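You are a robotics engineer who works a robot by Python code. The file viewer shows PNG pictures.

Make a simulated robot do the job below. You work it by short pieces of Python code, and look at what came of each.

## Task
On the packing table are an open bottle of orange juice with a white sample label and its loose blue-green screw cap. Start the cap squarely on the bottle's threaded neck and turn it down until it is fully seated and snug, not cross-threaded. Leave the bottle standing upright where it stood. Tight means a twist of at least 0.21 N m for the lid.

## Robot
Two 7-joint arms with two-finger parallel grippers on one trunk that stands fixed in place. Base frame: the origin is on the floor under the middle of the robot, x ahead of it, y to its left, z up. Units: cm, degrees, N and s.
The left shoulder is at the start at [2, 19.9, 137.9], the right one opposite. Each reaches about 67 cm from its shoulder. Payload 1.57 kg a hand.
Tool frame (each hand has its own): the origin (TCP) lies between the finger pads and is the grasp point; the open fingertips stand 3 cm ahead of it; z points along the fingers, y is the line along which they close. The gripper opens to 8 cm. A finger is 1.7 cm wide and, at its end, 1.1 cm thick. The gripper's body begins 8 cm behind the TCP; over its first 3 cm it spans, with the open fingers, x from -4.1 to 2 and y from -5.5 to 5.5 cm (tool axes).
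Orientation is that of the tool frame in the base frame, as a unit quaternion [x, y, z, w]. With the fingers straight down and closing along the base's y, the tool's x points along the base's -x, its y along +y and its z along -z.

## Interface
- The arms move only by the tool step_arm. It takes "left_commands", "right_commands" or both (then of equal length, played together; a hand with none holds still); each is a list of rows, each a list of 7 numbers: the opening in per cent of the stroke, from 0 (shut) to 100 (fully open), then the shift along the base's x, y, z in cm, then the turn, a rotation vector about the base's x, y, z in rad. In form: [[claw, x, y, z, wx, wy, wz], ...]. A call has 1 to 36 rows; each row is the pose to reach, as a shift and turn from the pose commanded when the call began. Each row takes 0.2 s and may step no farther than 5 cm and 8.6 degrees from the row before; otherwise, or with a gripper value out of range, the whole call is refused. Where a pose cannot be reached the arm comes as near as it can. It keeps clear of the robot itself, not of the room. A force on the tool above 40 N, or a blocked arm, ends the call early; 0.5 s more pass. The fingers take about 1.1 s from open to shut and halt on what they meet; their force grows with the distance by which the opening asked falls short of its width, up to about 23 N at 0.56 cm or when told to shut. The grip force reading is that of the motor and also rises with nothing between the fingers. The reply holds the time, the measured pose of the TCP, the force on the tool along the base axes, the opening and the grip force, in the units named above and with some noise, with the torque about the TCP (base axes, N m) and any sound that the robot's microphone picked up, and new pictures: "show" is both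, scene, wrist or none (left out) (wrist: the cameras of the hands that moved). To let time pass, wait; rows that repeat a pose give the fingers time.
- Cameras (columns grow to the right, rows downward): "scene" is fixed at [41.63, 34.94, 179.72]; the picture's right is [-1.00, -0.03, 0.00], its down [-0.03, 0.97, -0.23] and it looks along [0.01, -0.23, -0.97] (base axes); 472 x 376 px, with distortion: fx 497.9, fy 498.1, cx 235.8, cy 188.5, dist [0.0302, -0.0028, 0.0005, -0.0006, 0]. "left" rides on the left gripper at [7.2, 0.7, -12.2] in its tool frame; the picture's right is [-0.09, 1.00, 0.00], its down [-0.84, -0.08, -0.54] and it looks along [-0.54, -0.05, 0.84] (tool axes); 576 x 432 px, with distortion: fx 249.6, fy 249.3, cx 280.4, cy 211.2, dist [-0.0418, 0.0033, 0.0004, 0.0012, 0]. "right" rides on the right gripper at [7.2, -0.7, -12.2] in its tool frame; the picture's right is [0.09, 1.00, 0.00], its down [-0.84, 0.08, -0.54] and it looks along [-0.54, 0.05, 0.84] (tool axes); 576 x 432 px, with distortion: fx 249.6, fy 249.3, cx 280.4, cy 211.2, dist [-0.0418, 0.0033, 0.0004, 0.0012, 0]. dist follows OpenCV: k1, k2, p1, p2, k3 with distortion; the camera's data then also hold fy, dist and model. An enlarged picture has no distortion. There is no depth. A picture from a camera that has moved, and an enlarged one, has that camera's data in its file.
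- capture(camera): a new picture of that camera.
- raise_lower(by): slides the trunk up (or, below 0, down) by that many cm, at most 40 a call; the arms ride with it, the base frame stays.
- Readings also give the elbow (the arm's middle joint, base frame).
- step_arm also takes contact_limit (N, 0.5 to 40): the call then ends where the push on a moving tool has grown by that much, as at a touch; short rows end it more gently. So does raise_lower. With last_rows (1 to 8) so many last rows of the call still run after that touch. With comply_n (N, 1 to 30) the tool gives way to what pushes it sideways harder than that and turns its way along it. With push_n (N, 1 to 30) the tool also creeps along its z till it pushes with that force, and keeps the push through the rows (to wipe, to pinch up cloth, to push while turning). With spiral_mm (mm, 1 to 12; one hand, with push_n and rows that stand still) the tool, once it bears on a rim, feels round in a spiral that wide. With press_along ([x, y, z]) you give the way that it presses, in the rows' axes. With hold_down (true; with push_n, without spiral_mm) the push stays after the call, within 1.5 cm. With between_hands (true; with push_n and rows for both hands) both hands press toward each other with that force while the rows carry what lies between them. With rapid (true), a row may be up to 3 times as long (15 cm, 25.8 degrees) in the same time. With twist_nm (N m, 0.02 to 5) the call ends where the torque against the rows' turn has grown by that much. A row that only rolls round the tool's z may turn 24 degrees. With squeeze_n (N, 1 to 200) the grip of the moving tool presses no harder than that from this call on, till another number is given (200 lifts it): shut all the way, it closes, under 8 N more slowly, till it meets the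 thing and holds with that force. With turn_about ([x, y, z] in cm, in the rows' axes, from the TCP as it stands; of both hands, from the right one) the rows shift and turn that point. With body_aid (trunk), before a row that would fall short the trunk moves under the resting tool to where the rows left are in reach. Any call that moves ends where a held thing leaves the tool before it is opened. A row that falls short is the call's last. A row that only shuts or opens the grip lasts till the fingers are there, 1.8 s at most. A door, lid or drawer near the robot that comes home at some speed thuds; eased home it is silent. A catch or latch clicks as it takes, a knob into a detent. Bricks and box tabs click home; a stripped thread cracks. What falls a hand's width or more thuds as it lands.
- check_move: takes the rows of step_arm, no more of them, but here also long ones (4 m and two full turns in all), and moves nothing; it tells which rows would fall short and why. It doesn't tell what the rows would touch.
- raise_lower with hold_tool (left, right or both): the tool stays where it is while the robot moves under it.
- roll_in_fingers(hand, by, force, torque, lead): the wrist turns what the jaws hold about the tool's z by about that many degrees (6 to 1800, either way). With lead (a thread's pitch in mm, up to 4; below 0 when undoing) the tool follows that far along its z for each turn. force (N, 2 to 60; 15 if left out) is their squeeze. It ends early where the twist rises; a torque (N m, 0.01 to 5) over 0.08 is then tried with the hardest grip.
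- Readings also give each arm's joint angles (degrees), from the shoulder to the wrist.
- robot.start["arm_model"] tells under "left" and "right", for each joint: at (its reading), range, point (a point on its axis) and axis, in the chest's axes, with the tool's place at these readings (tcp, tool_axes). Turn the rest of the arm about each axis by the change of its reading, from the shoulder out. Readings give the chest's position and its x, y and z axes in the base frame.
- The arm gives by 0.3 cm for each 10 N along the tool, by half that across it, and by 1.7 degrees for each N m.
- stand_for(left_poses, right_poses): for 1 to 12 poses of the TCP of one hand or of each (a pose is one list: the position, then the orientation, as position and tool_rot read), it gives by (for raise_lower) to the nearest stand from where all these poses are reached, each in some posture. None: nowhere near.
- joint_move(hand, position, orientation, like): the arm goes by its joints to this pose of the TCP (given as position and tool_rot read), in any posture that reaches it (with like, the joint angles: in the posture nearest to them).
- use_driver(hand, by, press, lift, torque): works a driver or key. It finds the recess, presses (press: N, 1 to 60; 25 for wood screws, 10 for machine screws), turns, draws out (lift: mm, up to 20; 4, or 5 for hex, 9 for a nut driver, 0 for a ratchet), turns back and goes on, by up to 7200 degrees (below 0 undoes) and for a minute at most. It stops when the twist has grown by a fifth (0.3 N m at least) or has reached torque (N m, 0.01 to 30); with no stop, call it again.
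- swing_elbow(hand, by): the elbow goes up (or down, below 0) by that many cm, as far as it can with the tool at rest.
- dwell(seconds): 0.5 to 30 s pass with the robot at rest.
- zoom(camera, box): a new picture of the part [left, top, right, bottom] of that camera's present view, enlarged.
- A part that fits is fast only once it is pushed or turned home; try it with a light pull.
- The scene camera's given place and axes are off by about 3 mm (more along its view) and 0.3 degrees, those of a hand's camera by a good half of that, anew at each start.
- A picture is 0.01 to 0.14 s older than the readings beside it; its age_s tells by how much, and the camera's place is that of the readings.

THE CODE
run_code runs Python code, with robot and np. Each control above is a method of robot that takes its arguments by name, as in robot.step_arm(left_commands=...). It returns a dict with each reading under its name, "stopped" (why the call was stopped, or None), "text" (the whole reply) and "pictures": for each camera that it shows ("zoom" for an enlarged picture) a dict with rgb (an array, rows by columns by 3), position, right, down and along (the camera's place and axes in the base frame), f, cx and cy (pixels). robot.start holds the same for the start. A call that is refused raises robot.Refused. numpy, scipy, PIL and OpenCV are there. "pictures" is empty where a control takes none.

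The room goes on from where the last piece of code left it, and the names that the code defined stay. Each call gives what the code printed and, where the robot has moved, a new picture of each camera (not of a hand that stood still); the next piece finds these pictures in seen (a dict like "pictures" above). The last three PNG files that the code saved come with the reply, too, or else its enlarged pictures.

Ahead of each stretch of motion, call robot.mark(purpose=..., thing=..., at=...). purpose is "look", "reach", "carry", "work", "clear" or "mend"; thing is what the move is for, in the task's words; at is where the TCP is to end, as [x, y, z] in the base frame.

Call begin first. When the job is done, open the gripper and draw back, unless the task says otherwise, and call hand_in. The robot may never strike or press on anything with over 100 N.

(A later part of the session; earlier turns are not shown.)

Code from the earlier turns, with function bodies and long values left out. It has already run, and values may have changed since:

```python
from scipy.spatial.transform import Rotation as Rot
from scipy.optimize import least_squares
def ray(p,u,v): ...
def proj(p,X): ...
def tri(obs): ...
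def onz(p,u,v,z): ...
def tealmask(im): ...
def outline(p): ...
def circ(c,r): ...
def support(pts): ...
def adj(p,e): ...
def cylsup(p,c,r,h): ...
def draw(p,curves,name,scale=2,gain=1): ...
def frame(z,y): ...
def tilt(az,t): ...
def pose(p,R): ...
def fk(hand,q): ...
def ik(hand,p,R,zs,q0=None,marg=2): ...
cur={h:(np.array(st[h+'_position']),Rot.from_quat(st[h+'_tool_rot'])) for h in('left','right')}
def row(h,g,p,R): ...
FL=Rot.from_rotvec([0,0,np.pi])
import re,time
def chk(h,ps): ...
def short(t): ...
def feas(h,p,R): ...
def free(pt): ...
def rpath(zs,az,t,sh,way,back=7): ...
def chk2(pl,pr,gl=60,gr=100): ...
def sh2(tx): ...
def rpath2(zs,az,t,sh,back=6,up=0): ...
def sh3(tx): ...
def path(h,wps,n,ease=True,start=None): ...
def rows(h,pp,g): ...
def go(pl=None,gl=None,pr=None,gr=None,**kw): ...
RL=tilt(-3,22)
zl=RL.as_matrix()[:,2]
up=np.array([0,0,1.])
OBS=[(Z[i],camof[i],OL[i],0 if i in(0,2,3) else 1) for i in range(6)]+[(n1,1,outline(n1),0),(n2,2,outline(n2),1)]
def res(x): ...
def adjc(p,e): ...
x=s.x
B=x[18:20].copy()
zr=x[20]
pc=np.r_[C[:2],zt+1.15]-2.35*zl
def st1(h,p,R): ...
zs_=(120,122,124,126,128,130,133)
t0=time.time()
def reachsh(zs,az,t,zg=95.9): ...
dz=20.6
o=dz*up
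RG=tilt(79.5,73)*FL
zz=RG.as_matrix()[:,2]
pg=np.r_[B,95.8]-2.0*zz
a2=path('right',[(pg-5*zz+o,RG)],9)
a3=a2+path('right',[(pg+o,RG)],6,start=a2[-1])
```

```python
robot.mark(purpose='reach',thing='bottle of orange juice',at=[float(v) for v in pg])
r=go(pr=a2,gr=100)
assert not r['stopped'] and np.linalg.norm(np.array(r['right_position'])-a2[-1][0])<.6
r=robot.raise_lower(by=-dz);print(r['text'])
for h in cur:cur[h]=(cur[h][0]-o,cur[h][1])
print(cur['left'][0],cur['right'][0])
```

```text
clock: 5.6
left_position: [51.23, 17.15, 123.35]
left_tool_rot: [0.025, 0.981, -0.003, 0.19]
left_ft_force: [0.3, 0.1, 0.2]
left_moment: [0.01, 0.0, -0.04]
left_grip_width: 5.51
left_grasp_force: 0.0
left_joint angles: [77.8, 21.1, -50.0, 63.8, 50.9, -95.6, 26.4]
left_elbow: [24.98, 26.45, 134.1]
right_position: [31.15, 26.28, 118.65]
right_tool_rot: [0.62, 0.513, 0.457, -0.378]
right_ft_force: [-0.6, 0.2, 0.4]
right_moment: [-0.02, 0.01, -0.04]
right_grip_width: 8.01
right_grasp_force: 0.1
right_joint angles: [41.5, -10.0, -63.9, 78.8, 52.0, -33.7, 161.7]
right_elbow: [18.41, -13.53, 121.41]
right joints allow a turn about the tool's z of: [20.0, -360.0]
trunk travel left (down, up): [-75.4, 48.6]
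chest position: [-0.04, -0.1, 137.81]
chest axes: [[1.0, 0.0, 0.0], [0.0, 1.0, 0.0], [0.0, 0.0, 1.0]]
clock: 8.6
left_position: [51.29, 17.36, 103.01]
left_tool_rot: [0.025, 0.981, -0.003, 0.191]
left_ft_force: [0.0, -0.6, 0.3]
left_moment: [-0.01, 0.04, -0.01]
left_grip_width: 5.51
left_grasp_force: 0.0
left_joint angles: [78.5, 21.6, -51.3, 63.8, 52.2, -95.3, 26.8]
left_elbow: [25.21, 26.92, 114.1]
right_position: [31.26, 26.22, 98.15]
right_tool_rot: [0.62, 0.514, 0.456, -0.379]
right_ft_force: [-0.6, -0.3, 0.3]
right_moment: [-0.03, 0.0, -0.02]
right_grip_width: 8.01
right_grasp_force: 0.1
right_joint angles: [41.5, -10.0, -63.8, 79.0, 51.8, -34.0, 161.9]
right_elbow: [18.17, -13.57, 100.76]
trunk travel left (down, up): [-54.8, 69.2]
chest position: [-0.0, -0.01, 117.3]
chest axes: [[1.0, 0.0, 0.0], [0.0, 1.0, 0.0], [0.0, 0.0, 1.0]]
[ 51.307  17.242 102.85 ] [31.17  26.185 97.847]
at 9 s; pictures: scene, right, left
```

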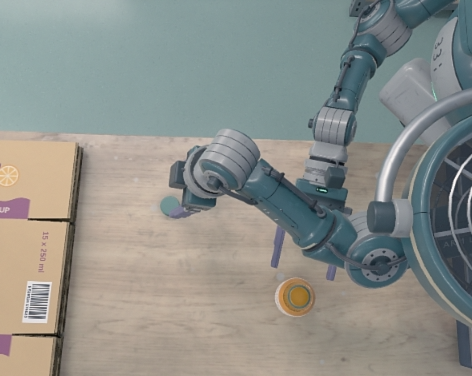

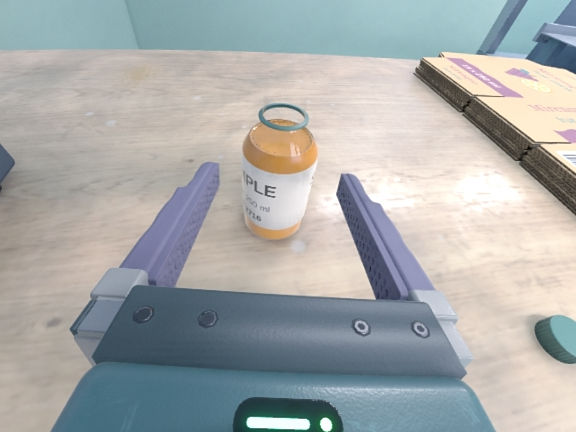

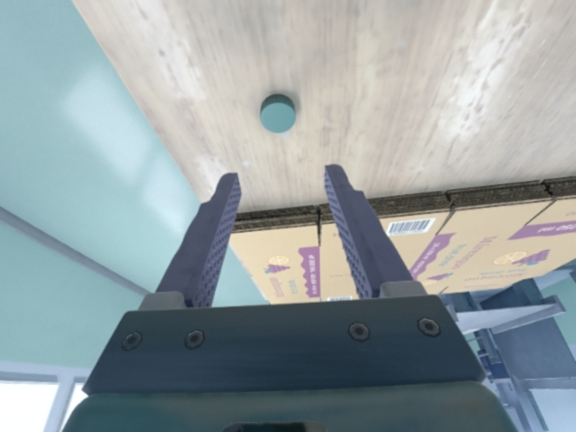

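```python
rr=robot.zoom(camera='right',box=[235,72,331,144]);n3=rr['pictures']['zoom'];print(rr['text'],rr.keys())
n4=robot.zoom(camera='left',box=[230,77,326,149])['pictures']['zoom']
print(n3['position'],seen['right']['position'],n4['position'],seen['left']['position'])
for k in range(4):print(robot.capture(camera='right')['pictures']['right']['position'])
OBS+=[(n3,1,outline(n3),0),(n4,2,outline(n4),1)]
s=least_squares(res,x);x=s.x;E1=x[:18].reshape(3,6)
print(E1);print('ring',x[18:23],'cap',x[23:28],'table',x[28],s.cost)
print(np.sqrt(np.diag(np.linalg.inv(s.jac.T@s.jac)))[18:29])
draw(adjc(n3,E1[1]),[(circ(x[18:21],x[21]),(255,0,0)),(circ(x[18:21]+1.4*up,1.5)[::4],(0,0,255))],'a.png',gain=2.2)
draw(adjc(n4,E1[2]),[(circ(x[23:26],x[26]),(255,0,0)),(circ(x[23:26]-x[27]*up,x[26]),(0,0,255))],'b.png')
```

```text
5.88 times; it has an f, cx and cy of its own dict_keys(['stopped', 'text', '5.88 times; it has an f, cx and cy of its own', 'pictures'])
[ 28.61  17.03 108.61] [ 28.61  17.03 108.61] [ 40.24  18.55 111.41] [ 40.24  18.55 111.41]
[ 28.61  17.03 108.61]
[ 28.61  17.03 108.61]
[ 28.61  17.03 108.61]
[ 28.61  17.03 108.61]
[[-0.207 -0.058  0.663 -0.029 -0.249 -0.152]
 [ 0.213  0.083 -0.104  0.071 -0.076 -0.101]
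 [-0.103 -0.212  0.08   0.003  0.094  0.015]]
ring [32.36  32.841 99.699  1.787  0.127] cap [54.94  17.101 89.475  1.789  1.693] table 87.78461650053795 17.480474696235973
[0.053 0.063 0.072 0.015 0.049 0.085 0.057 0.13  0.021 0.094 0.126]
at 9 s; pictures: a.png, b.png
```

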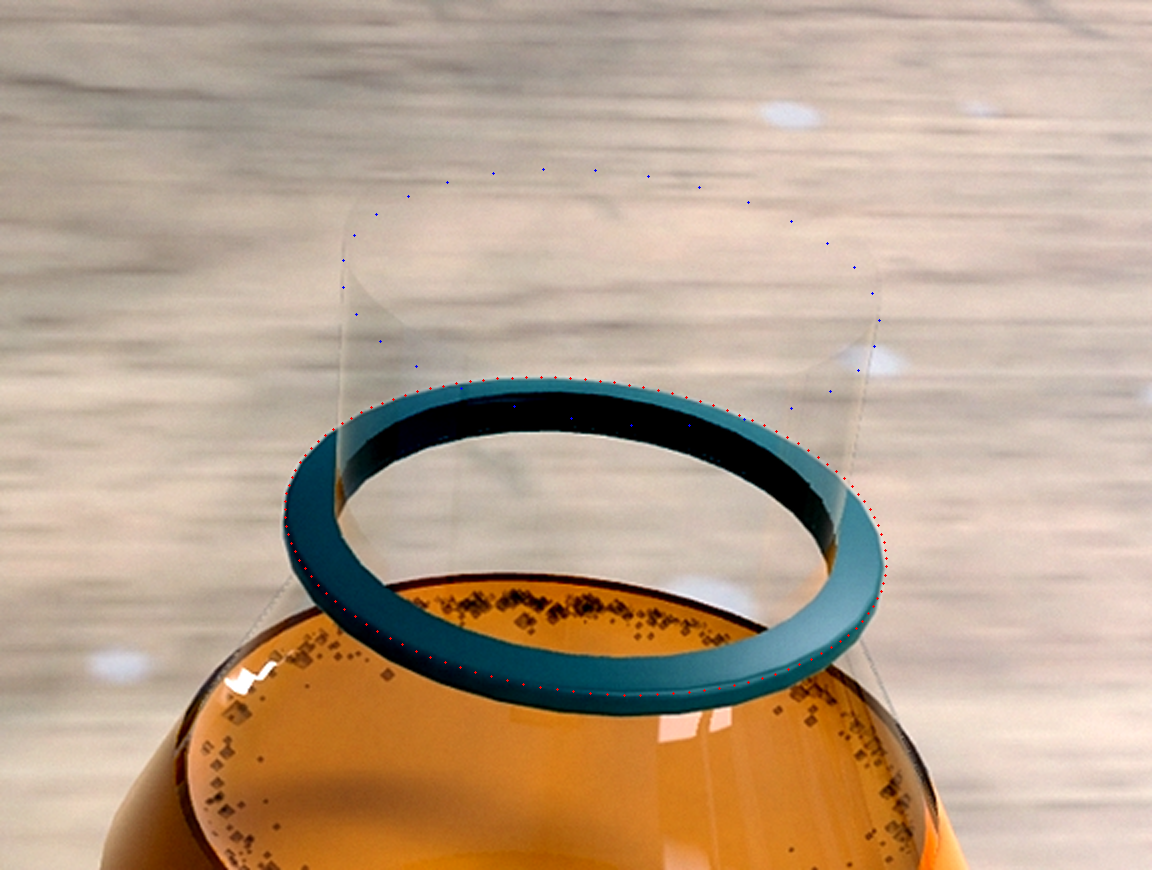

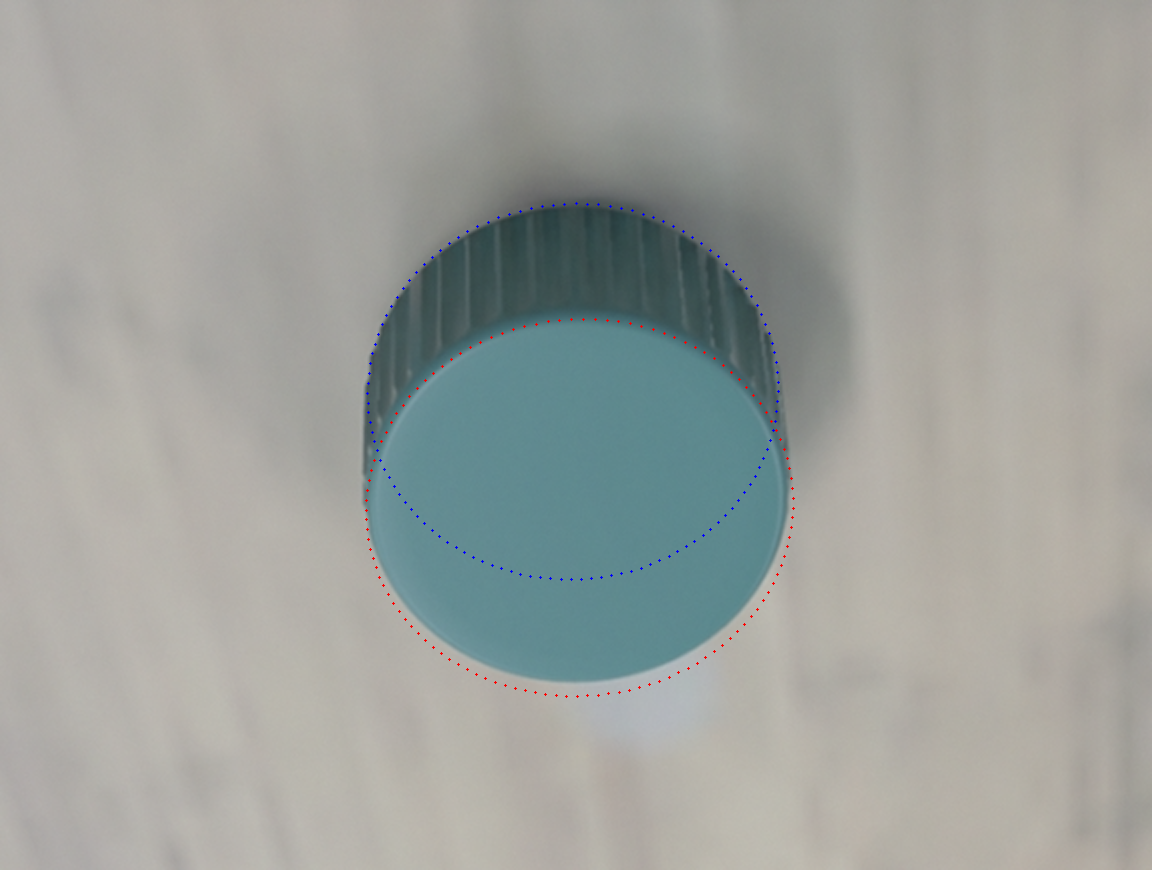

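```python
B=x[18:20].copy();zr=x[20];C=np.array([54.92,17.08,89.48]);zt=87.86
pg=np.r_[B,95.75]-2.0*zz
pc=np.r_[C[:2],zt+1.27]-2.35*zl
l3=path('left',[(pc,RL)],10);a3=path('right',[(pg,RG)],10)
tx=chk2(l3,a3,70,100);print(tx,pc,pg)
if 'every row' in tx:
    robot.mark(purpose='reach',thing='blue-green screw cap (left hand) and juice bottle (right hand)',at=[float(v) for v in pc])
    r=go(l3,70,a3,100)
```

```text
right hand would fall short: row 9 (row 9: the arm would meet the robot's body; short by 0.4 cm and 0.0 degrees; another posture of the arm reaches the last pose; with body_aid the robot looks for a place from which the rows are in reach) [54.041 17.126 91.309] [32.011 30.961 96.335]
at 9 s; pictures: scene
```

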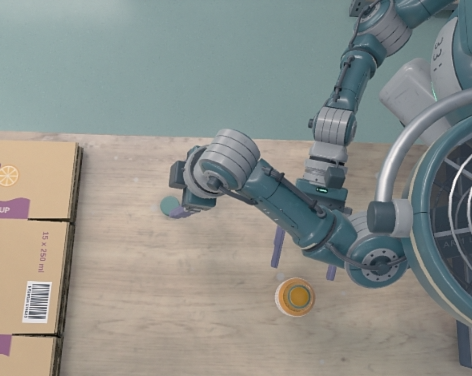

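```python
for az,t in((79.5,73),(80.5,73),(81.5,73),(79.5,75),(80.5,75),(80.5,71),(81.5,71)):
    R=tilt(az,t)*FL;z_=R.as_matrix()[:,2];out=[]
    for sh in(2.1,1.9,1.7,1.5):
        p=np.r_[B,95.85]-sh*z_
        out.append(sh3(chk2(l3,path('right',[(p,R)],10),70,100)))
    print(az,t,out)
```

```text
79.5 73 ['ok', 'r9 BODY 0.5cm AP', 'r9 BODY 0.5cm AP', 'r9 BODY 0.5cm AP']
80.5 73 ['ok', 'r9 BODY 0.5cm AP', 'r9 BODY 0.5cm AP', 'r9 BODY 0.6cm']
81.5 73 ['r8 BODY 0.6cm AP', 'r9 BODY 0.5cm AP', 'r9 BODY 0.5cm AP', 'r9 BODY 0.6cm']
79.5 75 ['ok', 'ok', 'r9 BODY 0.5cm AP', 'r9 BODY 0.5cm']
80.5 75 ['ok', 'r9 BODY 0.4cm AP', 'r9 BODY 0.5cm AP', 'r9 BODY 0.5cm']
80.5 71 ['r9 BODY 0.4cm AP', 'r9 BODY 0.5cm AP', 'r9 BODY 0.5cm AP', 'r7 BODY 0.6cm']
81.5 71 ['r9 BODY 0.4cm AP', 'r9 BODY 0.5cm AP', 'r9 BODY 0.5cm AP', 'r7 BODY 0.6cm']
at 9 s; pictures: scene
```

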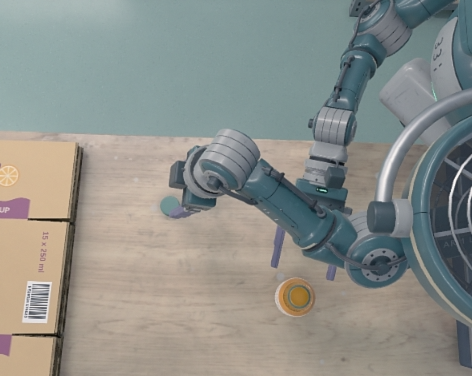

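```python
RG=tilt(79.5,75)*FL;zz=RG.as_matrix()[:,2];pg=np.r_[B,95.8]-2.15*zz
a3=path('right',[(pg,RG)],10)
tx=chk2(l3,a3,70,100);print(tx,pc,pg)
if 'every row' in tx:
    robot.mark(purpose='reach',thing='blue-green screw cap (left hand) and juice bottle (right hand)',at=[float(v) for v in pc])
    r=go(l3,70,a3,100)
```

```text
every row is in reach [54.041 17.126 91.309] [31.981 30.799 96.356]
clock: 12.2
left_position: [54.18, 17.15, 91.27]
left_tool_rot: [0.024, 0.981, -0.003, 0.191]
left_ft_force: [-1.5, -0.1, -0.2]
left_moment: [0.04, 0.04, -0.03]
left_grip_width: 5.51
left_grasp_force: 0.0
left_joint angles: [77.8, 17.4, -79.8, 43.0, 68.3, -65.6, 24.4]
left_elbow: [25.22, 24.73, 112.63]
right_position: [32.1, 30.69, 96.48]
right_tool_rot: [0.611, 0.507, 0.469, -0.387]
right_ft_force: [-0.3, 0.1, 0.1]
right_moment: [-0.02, 0.01, -0.02]
right_grip_width: 8.01
right_grasp_force: 0.0
right_joint angles: [53.2, -19.4, -79.7, 55.0, 77.9, -14.2, 149.7]
right_elbow: [19.65, -9.55, 104.72]
left joints allow a turn about the tool's z of: [190.0, -50.0]
right joints allow a turn about the tool's z of: [0.0, -10.0]
trunk travel left (down, up): [-54.8, 69.2]
chest position: [0.04, 0.04, 117.32]
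chest axes: [[1.0, 0.0, 0.0], [0.0, 1.0, 0.0], [0.0, 0.0, 1.0]]
at 12 s; pictures: scene, right, left
```

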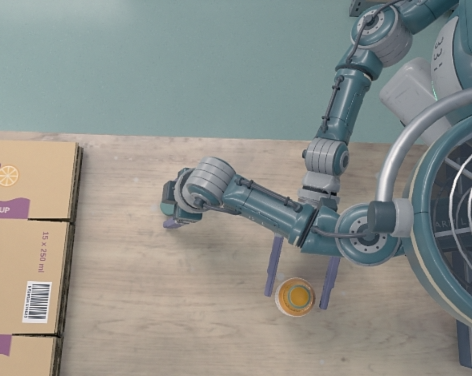

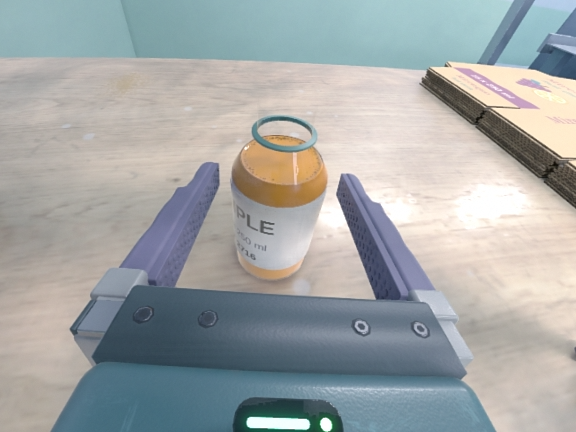

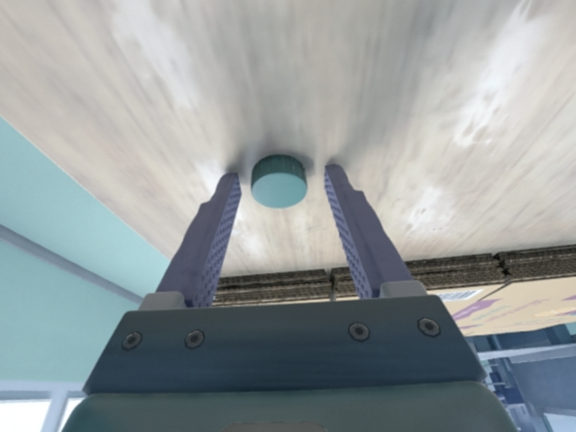

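```python
def TP(r,h):return np.array(r[h+'_position']),Rot.from_quat(r[h+'_tool_rot'])
n5=robot.zoom(camera='left',box=[210,125,354,233])['pictures']['zoom']
n6=robot.zoom(camera='right',box=[190,85,370,220])['pictures']['zoom']
n7=robot.zoom(camera='scene',box=[250,255,346,331])['pictures']['zoom']
def tips(r,h):
    p,R=TP(r,h);w=r[h+'_grip_width']/2
    q=[[xx,s*w,3] for s in(-1,1) for xx in np.linspace(-.85,.85,12)]+[[xx,s*w,z] for s in(-1,1) for xx in(-.85,.85) for z in np.linspace(0,3,15)]+[[.85,s*(w+d),3] for s in(-1,1) for d in np.linspace(0,1.1,8)]
    return p+R.apply(q)
draw(adjc(n5,E1[2]),[(circ(C,1.79),(255,0,0)),(circ(C-1.62*up,1.79),(0,0,255)),(tips(r,'left'),(0,255,0))],'a.png')
draw(adjc(n6,E1[1]),[(circ([*B,zr],1.79),(255,0,0)),(tips(r,'right'),(0,255,0))],'b.png')
draw(adjc(n7,E1[0]),[(circ([*B,zr],1.79),(255,0,0)),(circ([*B,95.8],3.07),(255,0,0)),(tips(r,'right'),(0,255,0))],'c.png')
r_pick=r
```

```text
at 12 s; pictures: a.png, b.png, c.png
```

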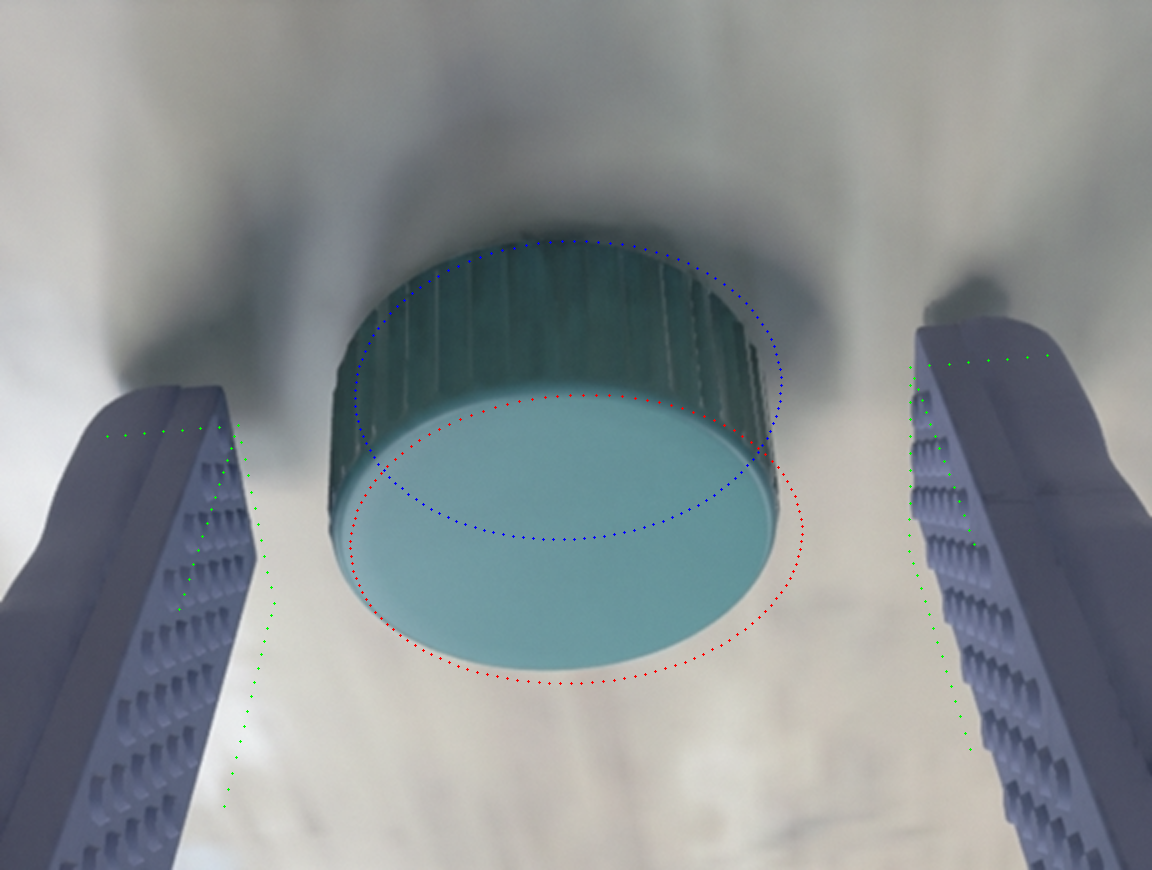

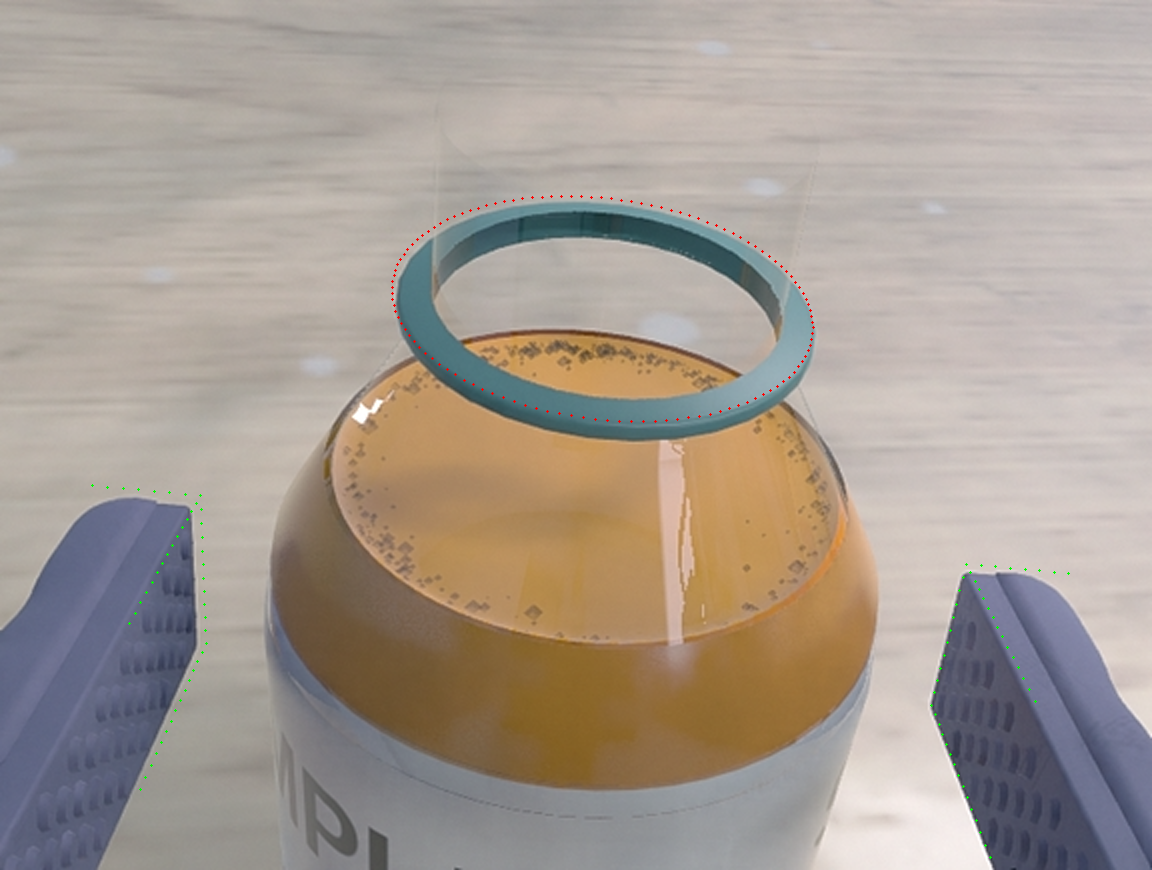

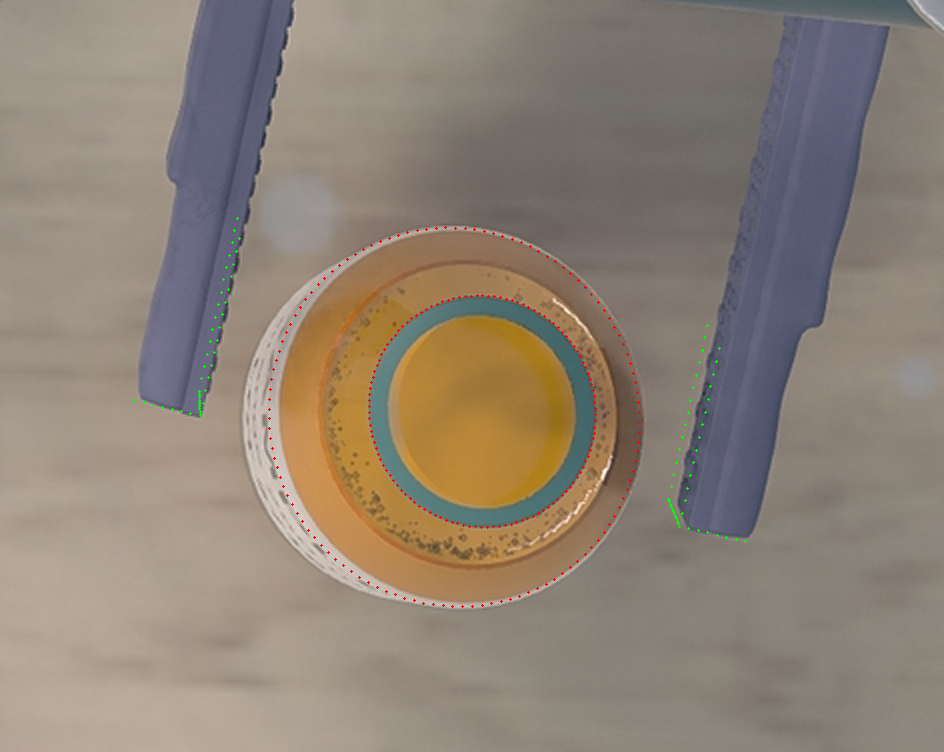

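```python
robot.mark(purpose='reach',thing='blue-green screw cap (left hand) and juice bottle (right hand)',at=[float(v) for v in pc])
r=go([cur['left']],0,[cur['right']],0,squeeze_n=14)
r_grip=r
m5=robot.zoom(camera='left',box=[210,125,354,233])['pictures']['zoom']
m6=robot.zoom(camera='right',box=[190,85,370,220])['pictures']['zoom']
m7=robot.zoom(camera='scene',box=[250,255,346,331])['pictures']['zoom']
```

```text
clock: 13.8
left_position: [54.18, 17.14, 91.28]
left_tool_rot: [0.026, 0.981, -0.005, 0.191]
left_ft_force: [1.0, 0.3, 0.2]
left_mean force: [0.05, 0.34, 0.03]
left_moment: [0.0, -0.01, 0.0]
left_grip_width: 3.47
left_grasp_force: 12.8
left_joint angles: [77.8, 17.4, -79.8, 43.0, 68.3, -65.6, 24.4]
left_elbow: [25.22, 24.73, 112.63]
right_position: [32.0, 30.7, 96.51]
right_tool_rot: [0.609, 0.508, 0.47, -0.388]
right_ft_force: [0.1, 0.3, -0.8]
right_mean force: [0.03, -0.32, -0.05]
right_moment: [-0.02, 0.01, -0.03]
right_grip_width: 6.07
right_grasp_force: 13.8
right_joint angles: [53.1, -19.4, -79.7, 55.2, 77.0, -14.2, 150.5]
right_elbow: [19.53, -9.41, 104.76]
left joints allow a turn about the tool's z of: [190.0, -50.0]
right joints allow a turn about the tool's z of: [0.0, -10.0]
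trunk travel left (down, up): [-54.8, 69.2]
chest position: [0.04, 0.04, 117.32]
chest axes: [[1.0, 0.0, 0.0], [0.0, 1.0, 0.0], [0.0, 0.0, 1.0]]
at 14 s; pictures: scene, right, left, 656_zoom.png, 657_zoom.png, 658_zoom.png
```

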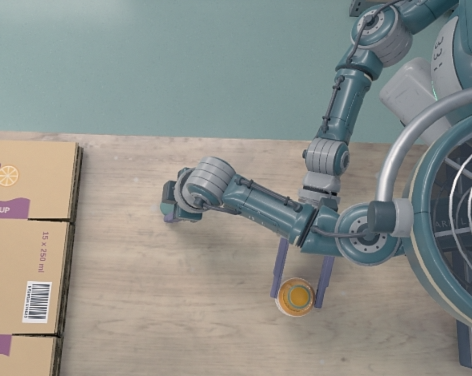

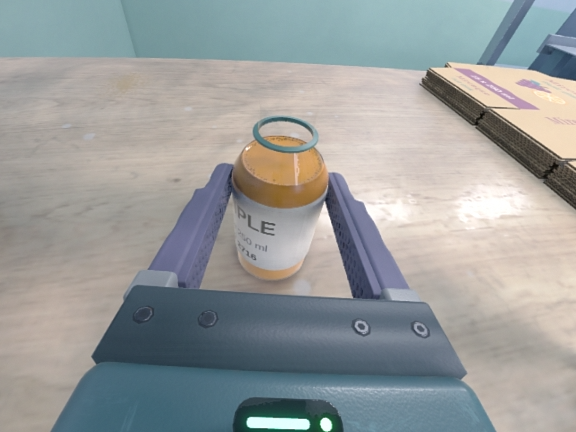

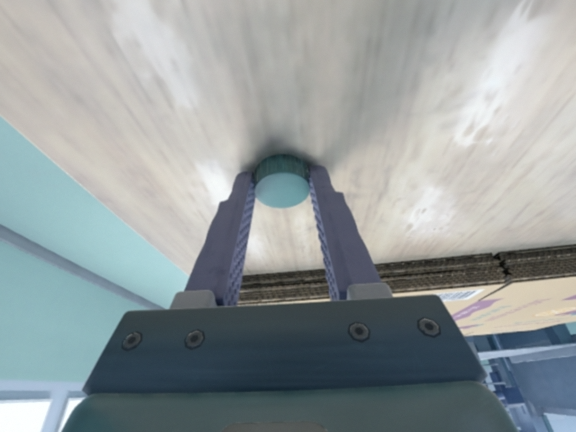

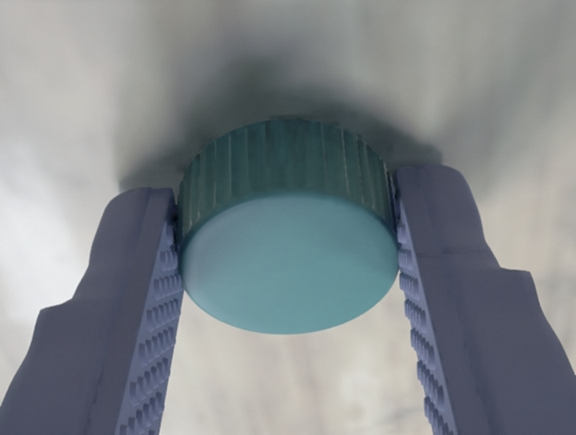

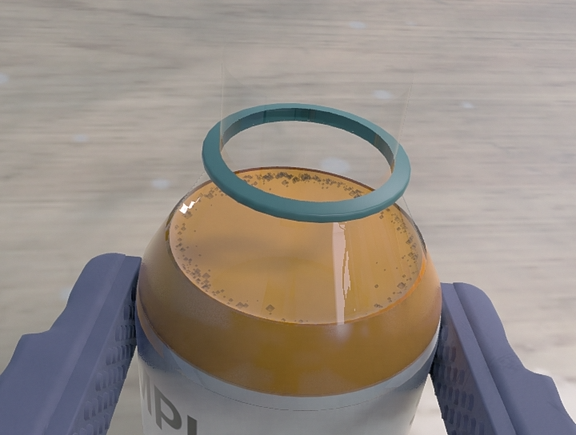

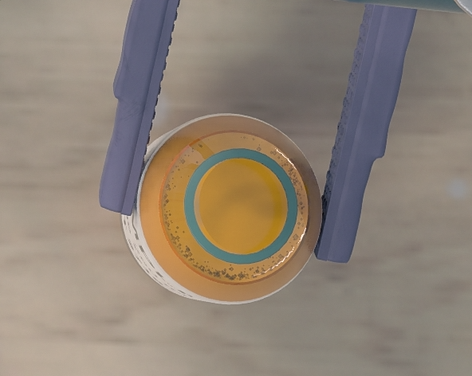

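```python
pL,RLm=TP(r_grip,'left')
cb=RL.inv().apply(np.array([55.05,17.10,87.95])-pL);cb[1]=0;print(cb)
B=np.array([32.37,32.82])
def capat(c,R):return (np.array(c,float)-R.apply(cb),R)
ok=None
for az in(-55,-60,-65,-70):
    RB=tilt(az,22)
    l4=path('left',[capat([53.3,18.2,94],tilt(-6,22)),capat([44,27,101.3],tilt(az*.6,22)),capat([*B,102.45],RB)],16)
    tx=robot.check_move(left_commands=rows('left',l4,0))['text'];print(az,tx[:200])
    if 'every row' in tx:ok=az;break
print(np.array([p+R.apply(cb) for p,R in l4]).round(1))
if ok is not None:
    AZ=ok
    robot.mark(purpose='carry',thing='blue-green screw cap',at=[float(v) for v in capat([*B,100.1],RB)[0]])
    r=go(l4,0);r_hov=r
    h1=robot.zoom(camera='left',box=[200,95,368,221])['pictures']['zoom']
    h2=robot.zoom(camera='right',box=[190,25,380,167])['pictures']['zoom']
    h3=robot.zoom(camera='scene',box=[250,255,346,331])['pictures']['zoom']
```

```text
[0.44  0.    3.414]
-55 every row is in reach
[[ 54.7  17.2  88.9]
 [ 54.3  17.4  90.8]
 [ 53.7  17.9  93. ]
 [ 52.8  18.6  95. ]
 [ 51.7  19.8  96.7]
 [ 50.4  21.1  98.1]
 [ 48.9  22.7  99.2]
 [ 47.2  24.3 100.2]
 [ 45.4  25.9 100.9]
 [ 43.5  27.4 101.4]
 [ 41.5  28.6 101.8]
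 [ 39.4  29.8 102.1]
 [ 37.2  30.8 102.3]
 [ 35.   31.7 102.4]
 [ 33.3  32.5 102.4]
 [ 32.4  32.8 102.5]]
clock: 17.5
left_position: [31.81, 33.65, 105.7]
left_tool_rot: [0.453, 0.871, -0.089, 0.169]
left_ft_force: [0.7, -0.4, -0.2]
left_moment: [-0.01, 0.01, -0.01]
left_grip_width: 3.47
left_grasp_force: 13.2
left_joint angles: [83.5, 84.8, -64.2, 100.8, 106.8, -91.7, -36.1]
left_elbow: [6.58, 43.6, 117.96]
right_position: [32.02, 30.66, 96.51]
right_tool_rot: [0.61, 0.508, 0.469, -0.387]
right_ft_force: [0.3, -1.6, 1.2]
right_moment: [-0.07, 0.0, -0.02]
right_grip_width: 6.06
right_grasp_force: 13.0
right_joint angles: [53.3, -19.3, -79.7, 55.4, 76.5, -14.4, 151.1]
right_elbow: [19.8, -9.4, 104.86]
left joints allow a turn about the tool's z of: [130.0, -200.0]
trunk travel left (down, up): [-54.8, 69.2]
chest position: [-0.07, 0.13, 117.15]
chest axes: [[1.0, 0.0, 0.0], [0.0, 1.0, -0.0002], [0.0, 0.0002, 1.0]]
at 17 s; pictures: scene, left, 662_zoom.png, 663_zoom.png, 664_zoom.png
```

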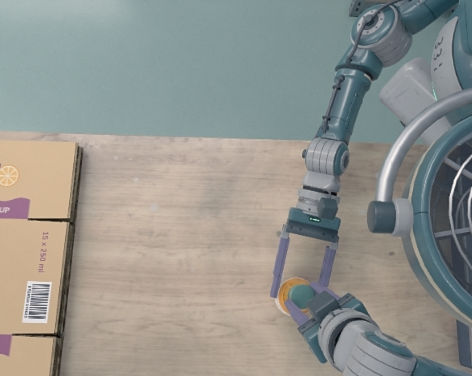

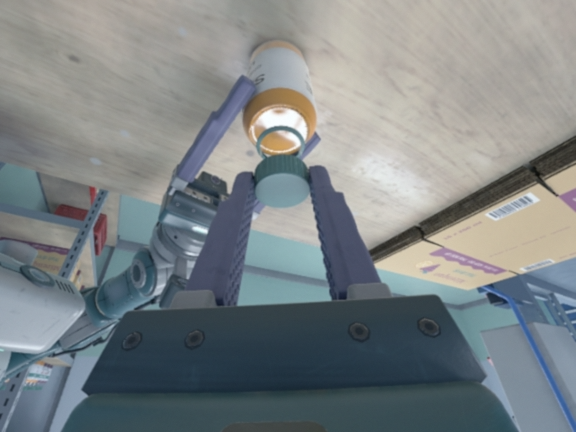

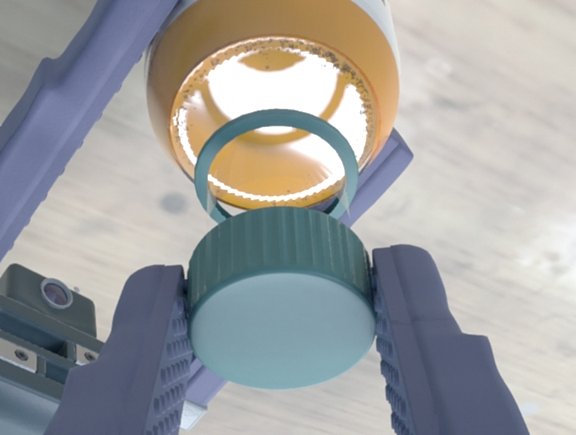

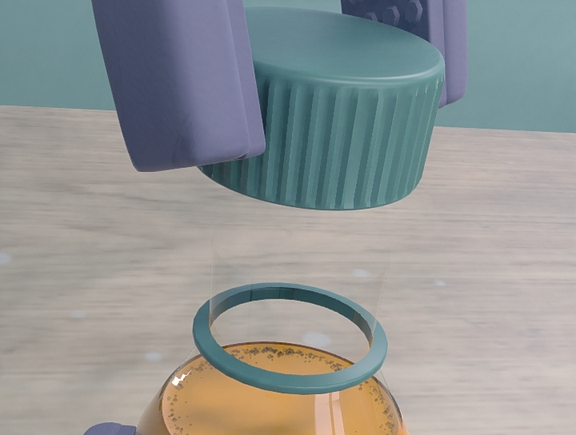

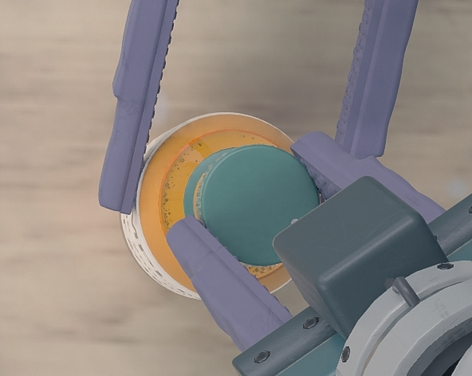

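```python
from scipy.ndimage import map_coordinates,gaussian_filter
def arc(c,r,a,tl=(0,0),dzz=0):
    a=np.radians(a);v=np.c_[r*np.cos(a),r*np.sin(a),np.full(len(a),dzz)]
    return np.array(c)+Rot.from_rotvec(np.radians([tl[0],tl[1],0])).apply(v)
def edges(p,f,a,w):
    im=gaussian_filter(p['rgb'].astype(float),(.8,.8,0))
    q=proj(p,f(a));t=proj(p,f(a+.5))-q;t/=np.linalg.norm(t,axis=1)[:,None];n=np.c_[t[:,1],-t[:,0]]
    cen=proj(p,f(np.arange(0,360,30.))).mean(0);n*=np.sign(((q-cen)*n).sum(1))[:,None]
    s=np.arange(-w,w+.01,.25);pp=q[:,None]+s[None,:,None]*n[:,None]
    v=map_coordinates(im[...,0]-.6*im[...,1],[pp[...,1],pp[...,0]],order=1,mode='nearest')
    g=np.gradient(v,axis=1);k=g.argmax(1)
    return q+s[k][:,None]*n,n
EL=np.array([0,.1,0,0,0,0.]);ER=np.array([.22,.05,-.05,0,0,0.])
def fitcap(ims,spec,y0,names=('a.png','b.png','c.png'),free_tilt=3):
    cams=[adjc(ims[0],EL),adjc(ims[1],ER),adjc(ims[2],E1[0])]
    def cam(y,i):
        q=dict(cams[i]);q['position']=q['position']+y[5+3*i:8+3*i];return q
    def curve(y,kind):
        R0=np.r_[B,zr];c=R0+y[:3]
        return {'rt':lambda a:arc(R0,y[14],a),'rb':lambda a:arc(R0-.16*up,y[14],a),'cb':lambda a:arc(c,y[15],a,y[3:5]),'ct':lambda a:arc(c,y[16],a,y[3:5],y[17])}[kind]
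    y=np.r_[y0,0,0,np.zeros(9),1.78,1.8,1.75,1.6]
    for w in(14,8,4,3):
        Es=[edges(cam(y,i),curve(y,k),a,w if i<2 else min(w,6)) for i,k,a in spec]
        def f(y):
            r=[((proj(cam(y,i),curve(y,k)(a))-e)*n).sum(1) for (i,k,a),(e,n) in zip(spec,Es)]
            return np.r_[np.concatenate(r),y[5:14]/.3,y[3:5]/free_tilt,(y[14:]-[1.78,1.8,1.75,1.6])/[.02,.05,.05,.1]]
        s=least_squares(f,y,loss='soft_l1');y=s.x
    for i in range(3):
        draw(cam(y,i),[(curve(y,k)(a),(255,0,0) if k[0]=='r' else (255,255,0)) for j,k,a in spec if j==i],names[i])
    print('cap bottom - ring top',y[:3],'tilt',y[3:5],'cams',y[5:14],'dims',y[14:],'rms',np.sqrt(np.mean(s.fun**2)))
    print('sd',np.sqrt(np.diag(np.linalg.inv(s.jac.T@s.jac)))[:5])
    return y
A=lambda a,b,s=4:np.arange(a,b,s).astype(float)
spec=[(0,'rb',A(45,200)),(0,'rt',np.r_[A(205,235),A(10,40)]),(0,'cb',A(55,190)),(0,'ct',A(235,375)),
      (1,'rb',A(185,330)),(1,'rt',A(-10,160)),(1,'cb',A(195,335)),(1,'ct',A(0,90)),
      (2,'rt',np.r_[A(-70,5)]),(2,'ct',np.r_[A(245,365),A(70,100)])]
y=fitcap([h1,h2,h3],spec,[0,0,2.6])
```

```text
cap bottom - ring top [-0.098  0.087  2.868] tilt [0.555 0.523] cams [-0.144  0.102 -0.074 -0.164 -0.074  0.1   -0.049 -0.013  0.034] dims [1.778 1.775 1.778 1.548] rms 0.8667111471327419
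sd [0.007 0.008 0.018 0.215 0.228]
at 17 s; pictures: a.png, b.png, c.png
```

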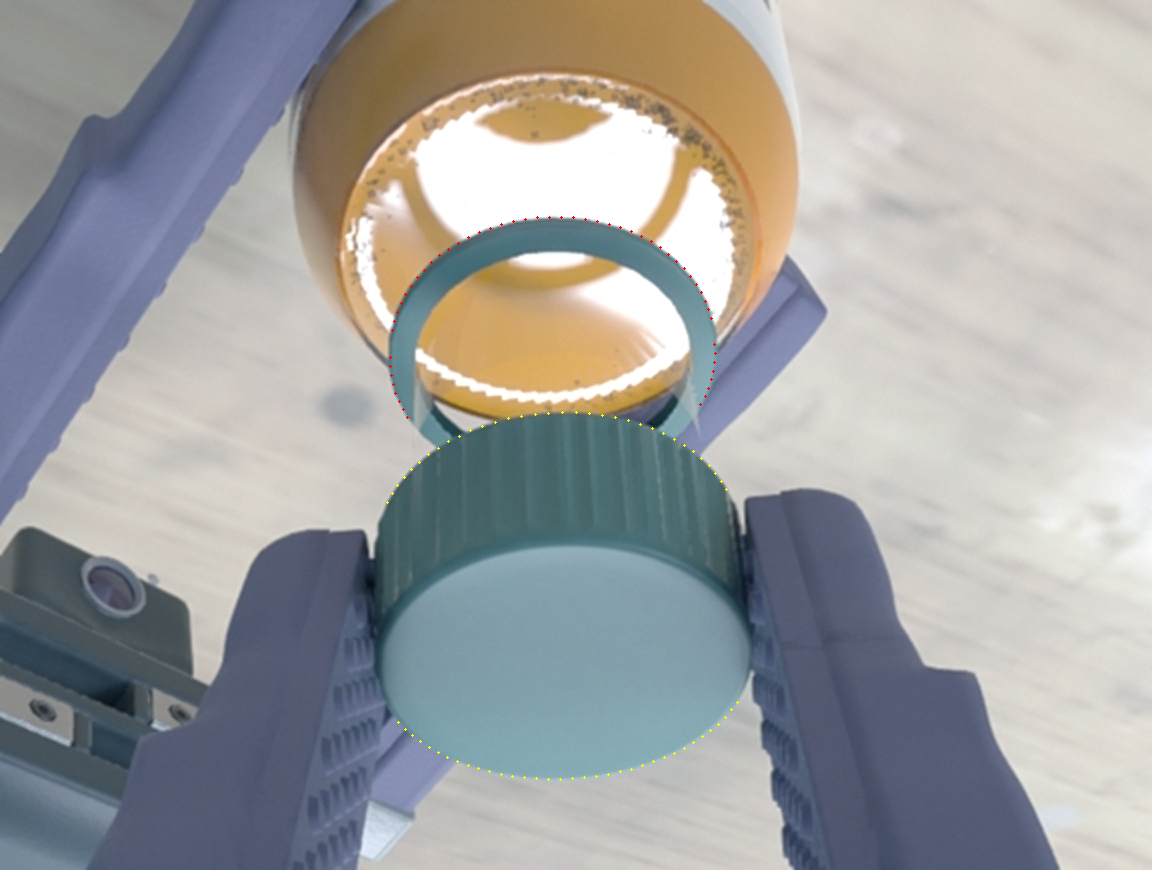

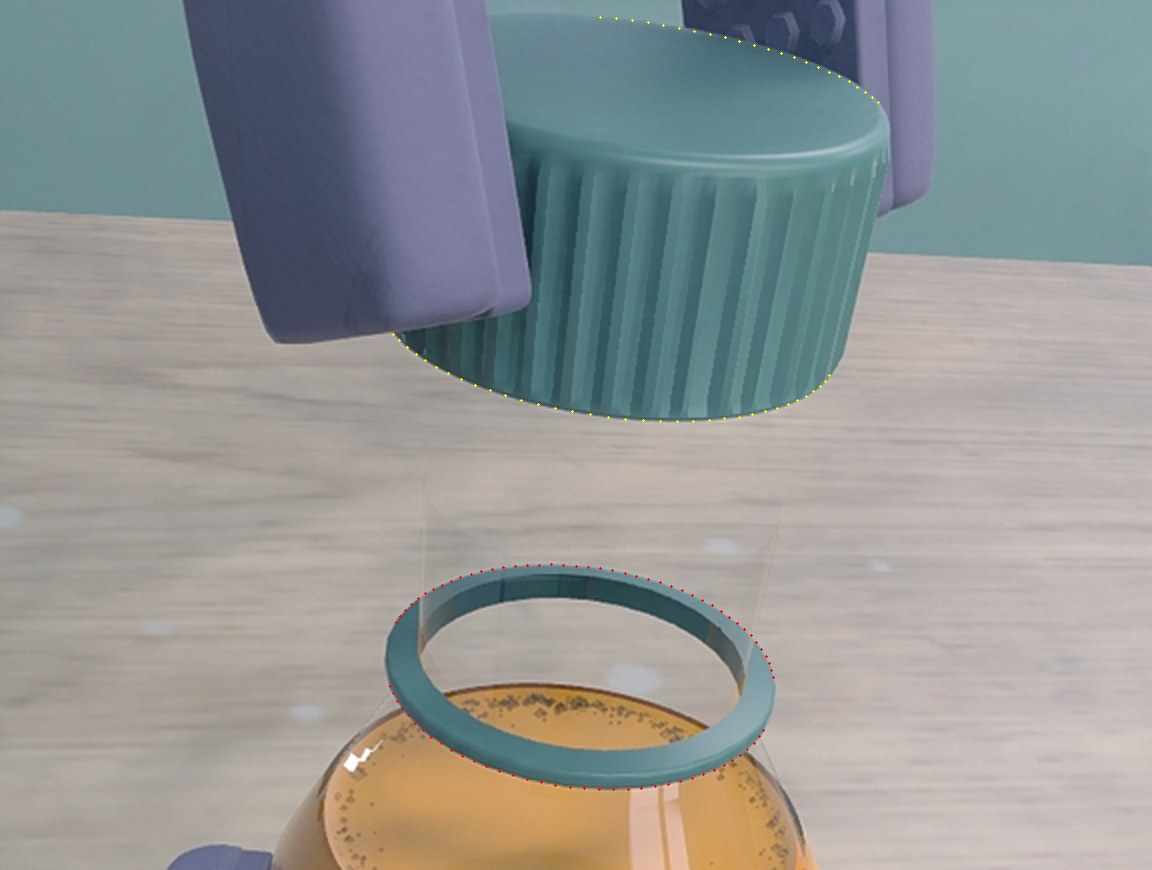

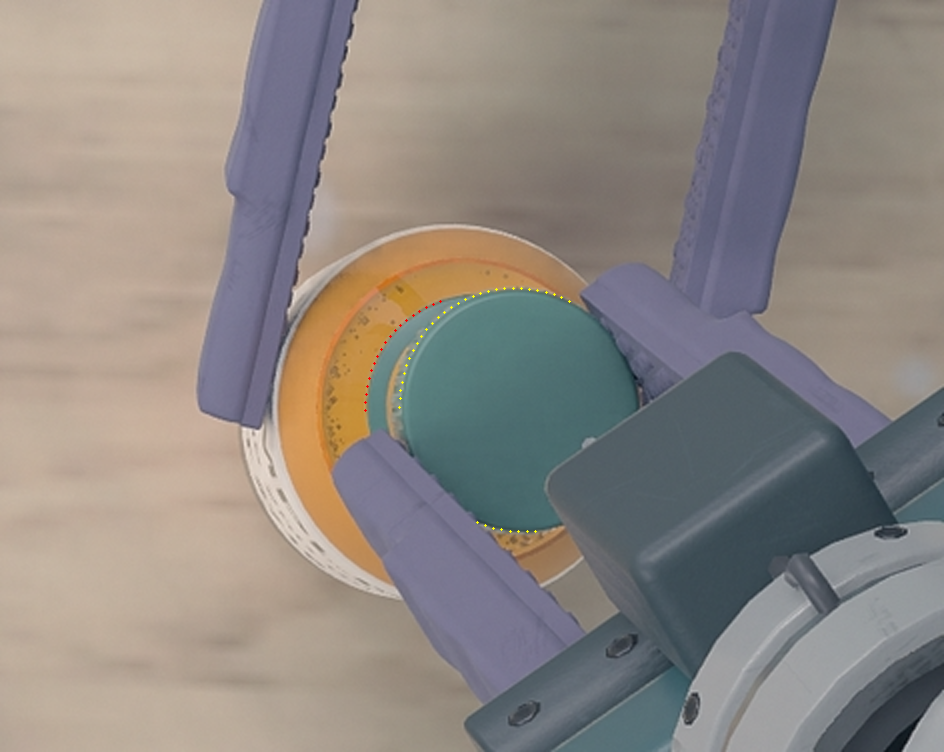

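```python
pm,Rm=TP(r_hov,'left');print(cur['left'][0],pm,np.degrees((Rm*RB.inv()).as_rotvec()))
tg=(cur['left'][0]+pm)/2+[.10,-.09,0];tg[2]=cur['left'][0][2]
l5=[(tg-d*up,RB) for d in(.4,.85,1.2,1.5,1.75,2.0,2.2,2.35,2.5,2.65,2.8)]
r=go(l5,0,contact_limit=3);r_set=r
k1=robot.zoom(camera='left',box=[200,95,368,221])['pictures']['zoom']
k2=robot.zoom(camera='right',box=[205,50,365,170])['pictures']['zoom']
k3=robot.zoom(camera='scene',box=[250,255,346,331])['pictures']['zoom']
```

```text
[ 31.87   33.533 105.78 ] [ 31.81  33.65 105.7 ] [-0.078  0.08   0.021]
clock: 19.8
left_position: [31.89, 33.62, 103.66]
left_tool_rot: [0.453, 0.871, -0.089, 0.168]
left_ft_force: [-0.2, -0.4, -0.7]
left_moment: [-0.03, 0.02, 0.01]
left_grip_width: 3.47
left_grasp_force: 13.2
left_joint angles: [80.2, 86.0, -66.0, 102.2, 106.1, -86.7, -37.3]
left_elbow: [6.25, 43.6, 117.87]
right_position: [32.03, 30.66, 96.52]
right_tool_rot: [0.61, 0.507, 0.47, -0.387]
right_ft_force: [-0.4, -0.8, 0.2]
right_moment: [0.05, 0.0, -0.02]
right_grip_width: 6.08
right_grasp_force: 14.1
right_joint angles: [53.2, -19.3, -79.7, 55.4, 76.9, -14.3, 150.7]
right_elbow: [19.68, -9.57, 104.29]
left joints allow a turn about the tool's z of: [130.0, -210.0]
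trunk travel left (down, up): [-54.8, 69.2]
chest position: [-0.07, 0.14, 117.15]
chest axes: [[1.0, 0.0, 0.0], [0.0, 1.0, 0.0], [0.0, 0.0, 1.0]]
stopped in row 9 (left hand): the force on the tool changed by as much as was asked; the commanded pose now lies on the row's line, as far along as the tool got
at 20 s; pictures: scene, left, 667_zoom.png, 668_zoom.png, 669_zoom.png
```

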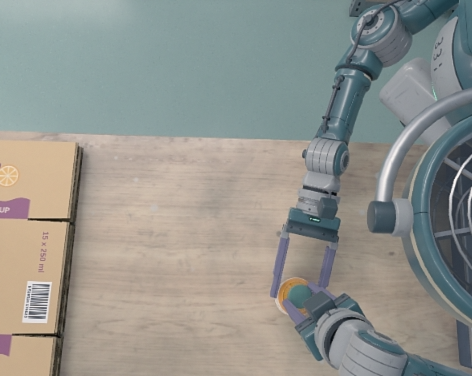

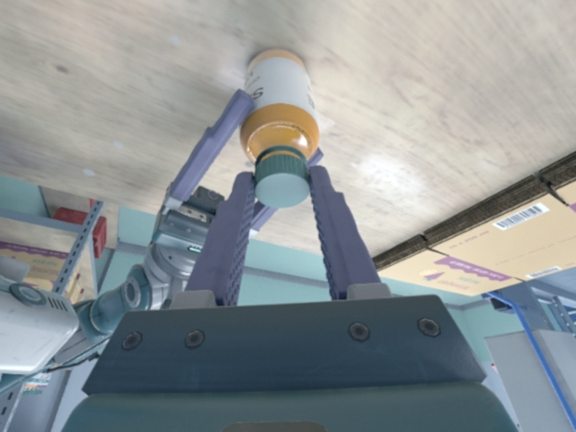

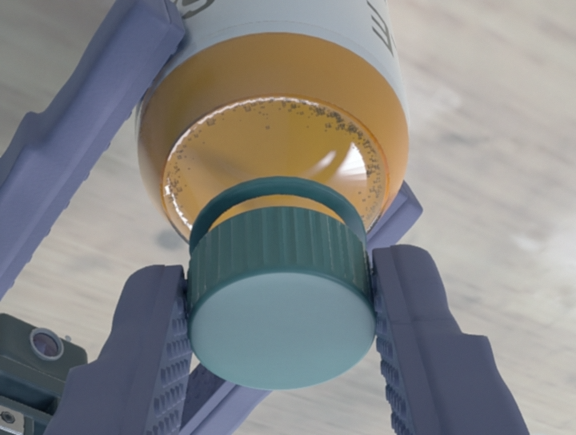

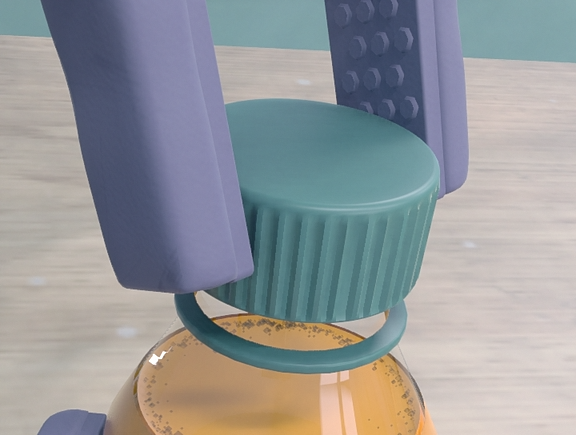

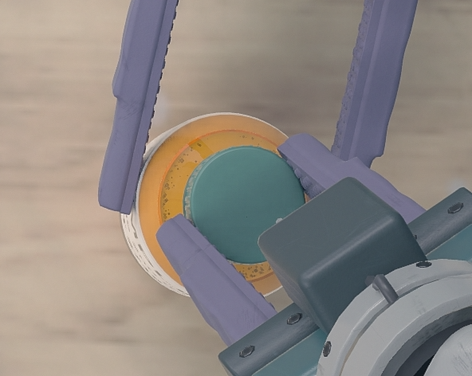

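```python
spec=[(0,'rb',A(50,195)),(0,'cb',A(85,160)),(0,'ct',A(235,375)),
      (1,'rb',A(185,335)),(1,'cb',A(215,305)),(1,'ct',A(0,110)),
      (2,'rt',np.r_[A(-50,5)]),(2,'ct',np.r_[A(245,285),A(75,100)])]
y=fitcap([k1,k2,k3],spec,[0,0,.83])
```

```text
cap bottom - ring top [-0.036  0.03   0.67 ] tilt [1.66  0.872] cams [-0.217  0.305 -0.094 -0.143  0.046 -0.035 -0.071 -0.06  -0.026] dims [1.779 1.785 1.777 1.649] rms 0.9127076157109799
sd [0.011 0.013 0.03  0.387 0.339]
at 20 s; pictures: a.png, b.png, c.png
```

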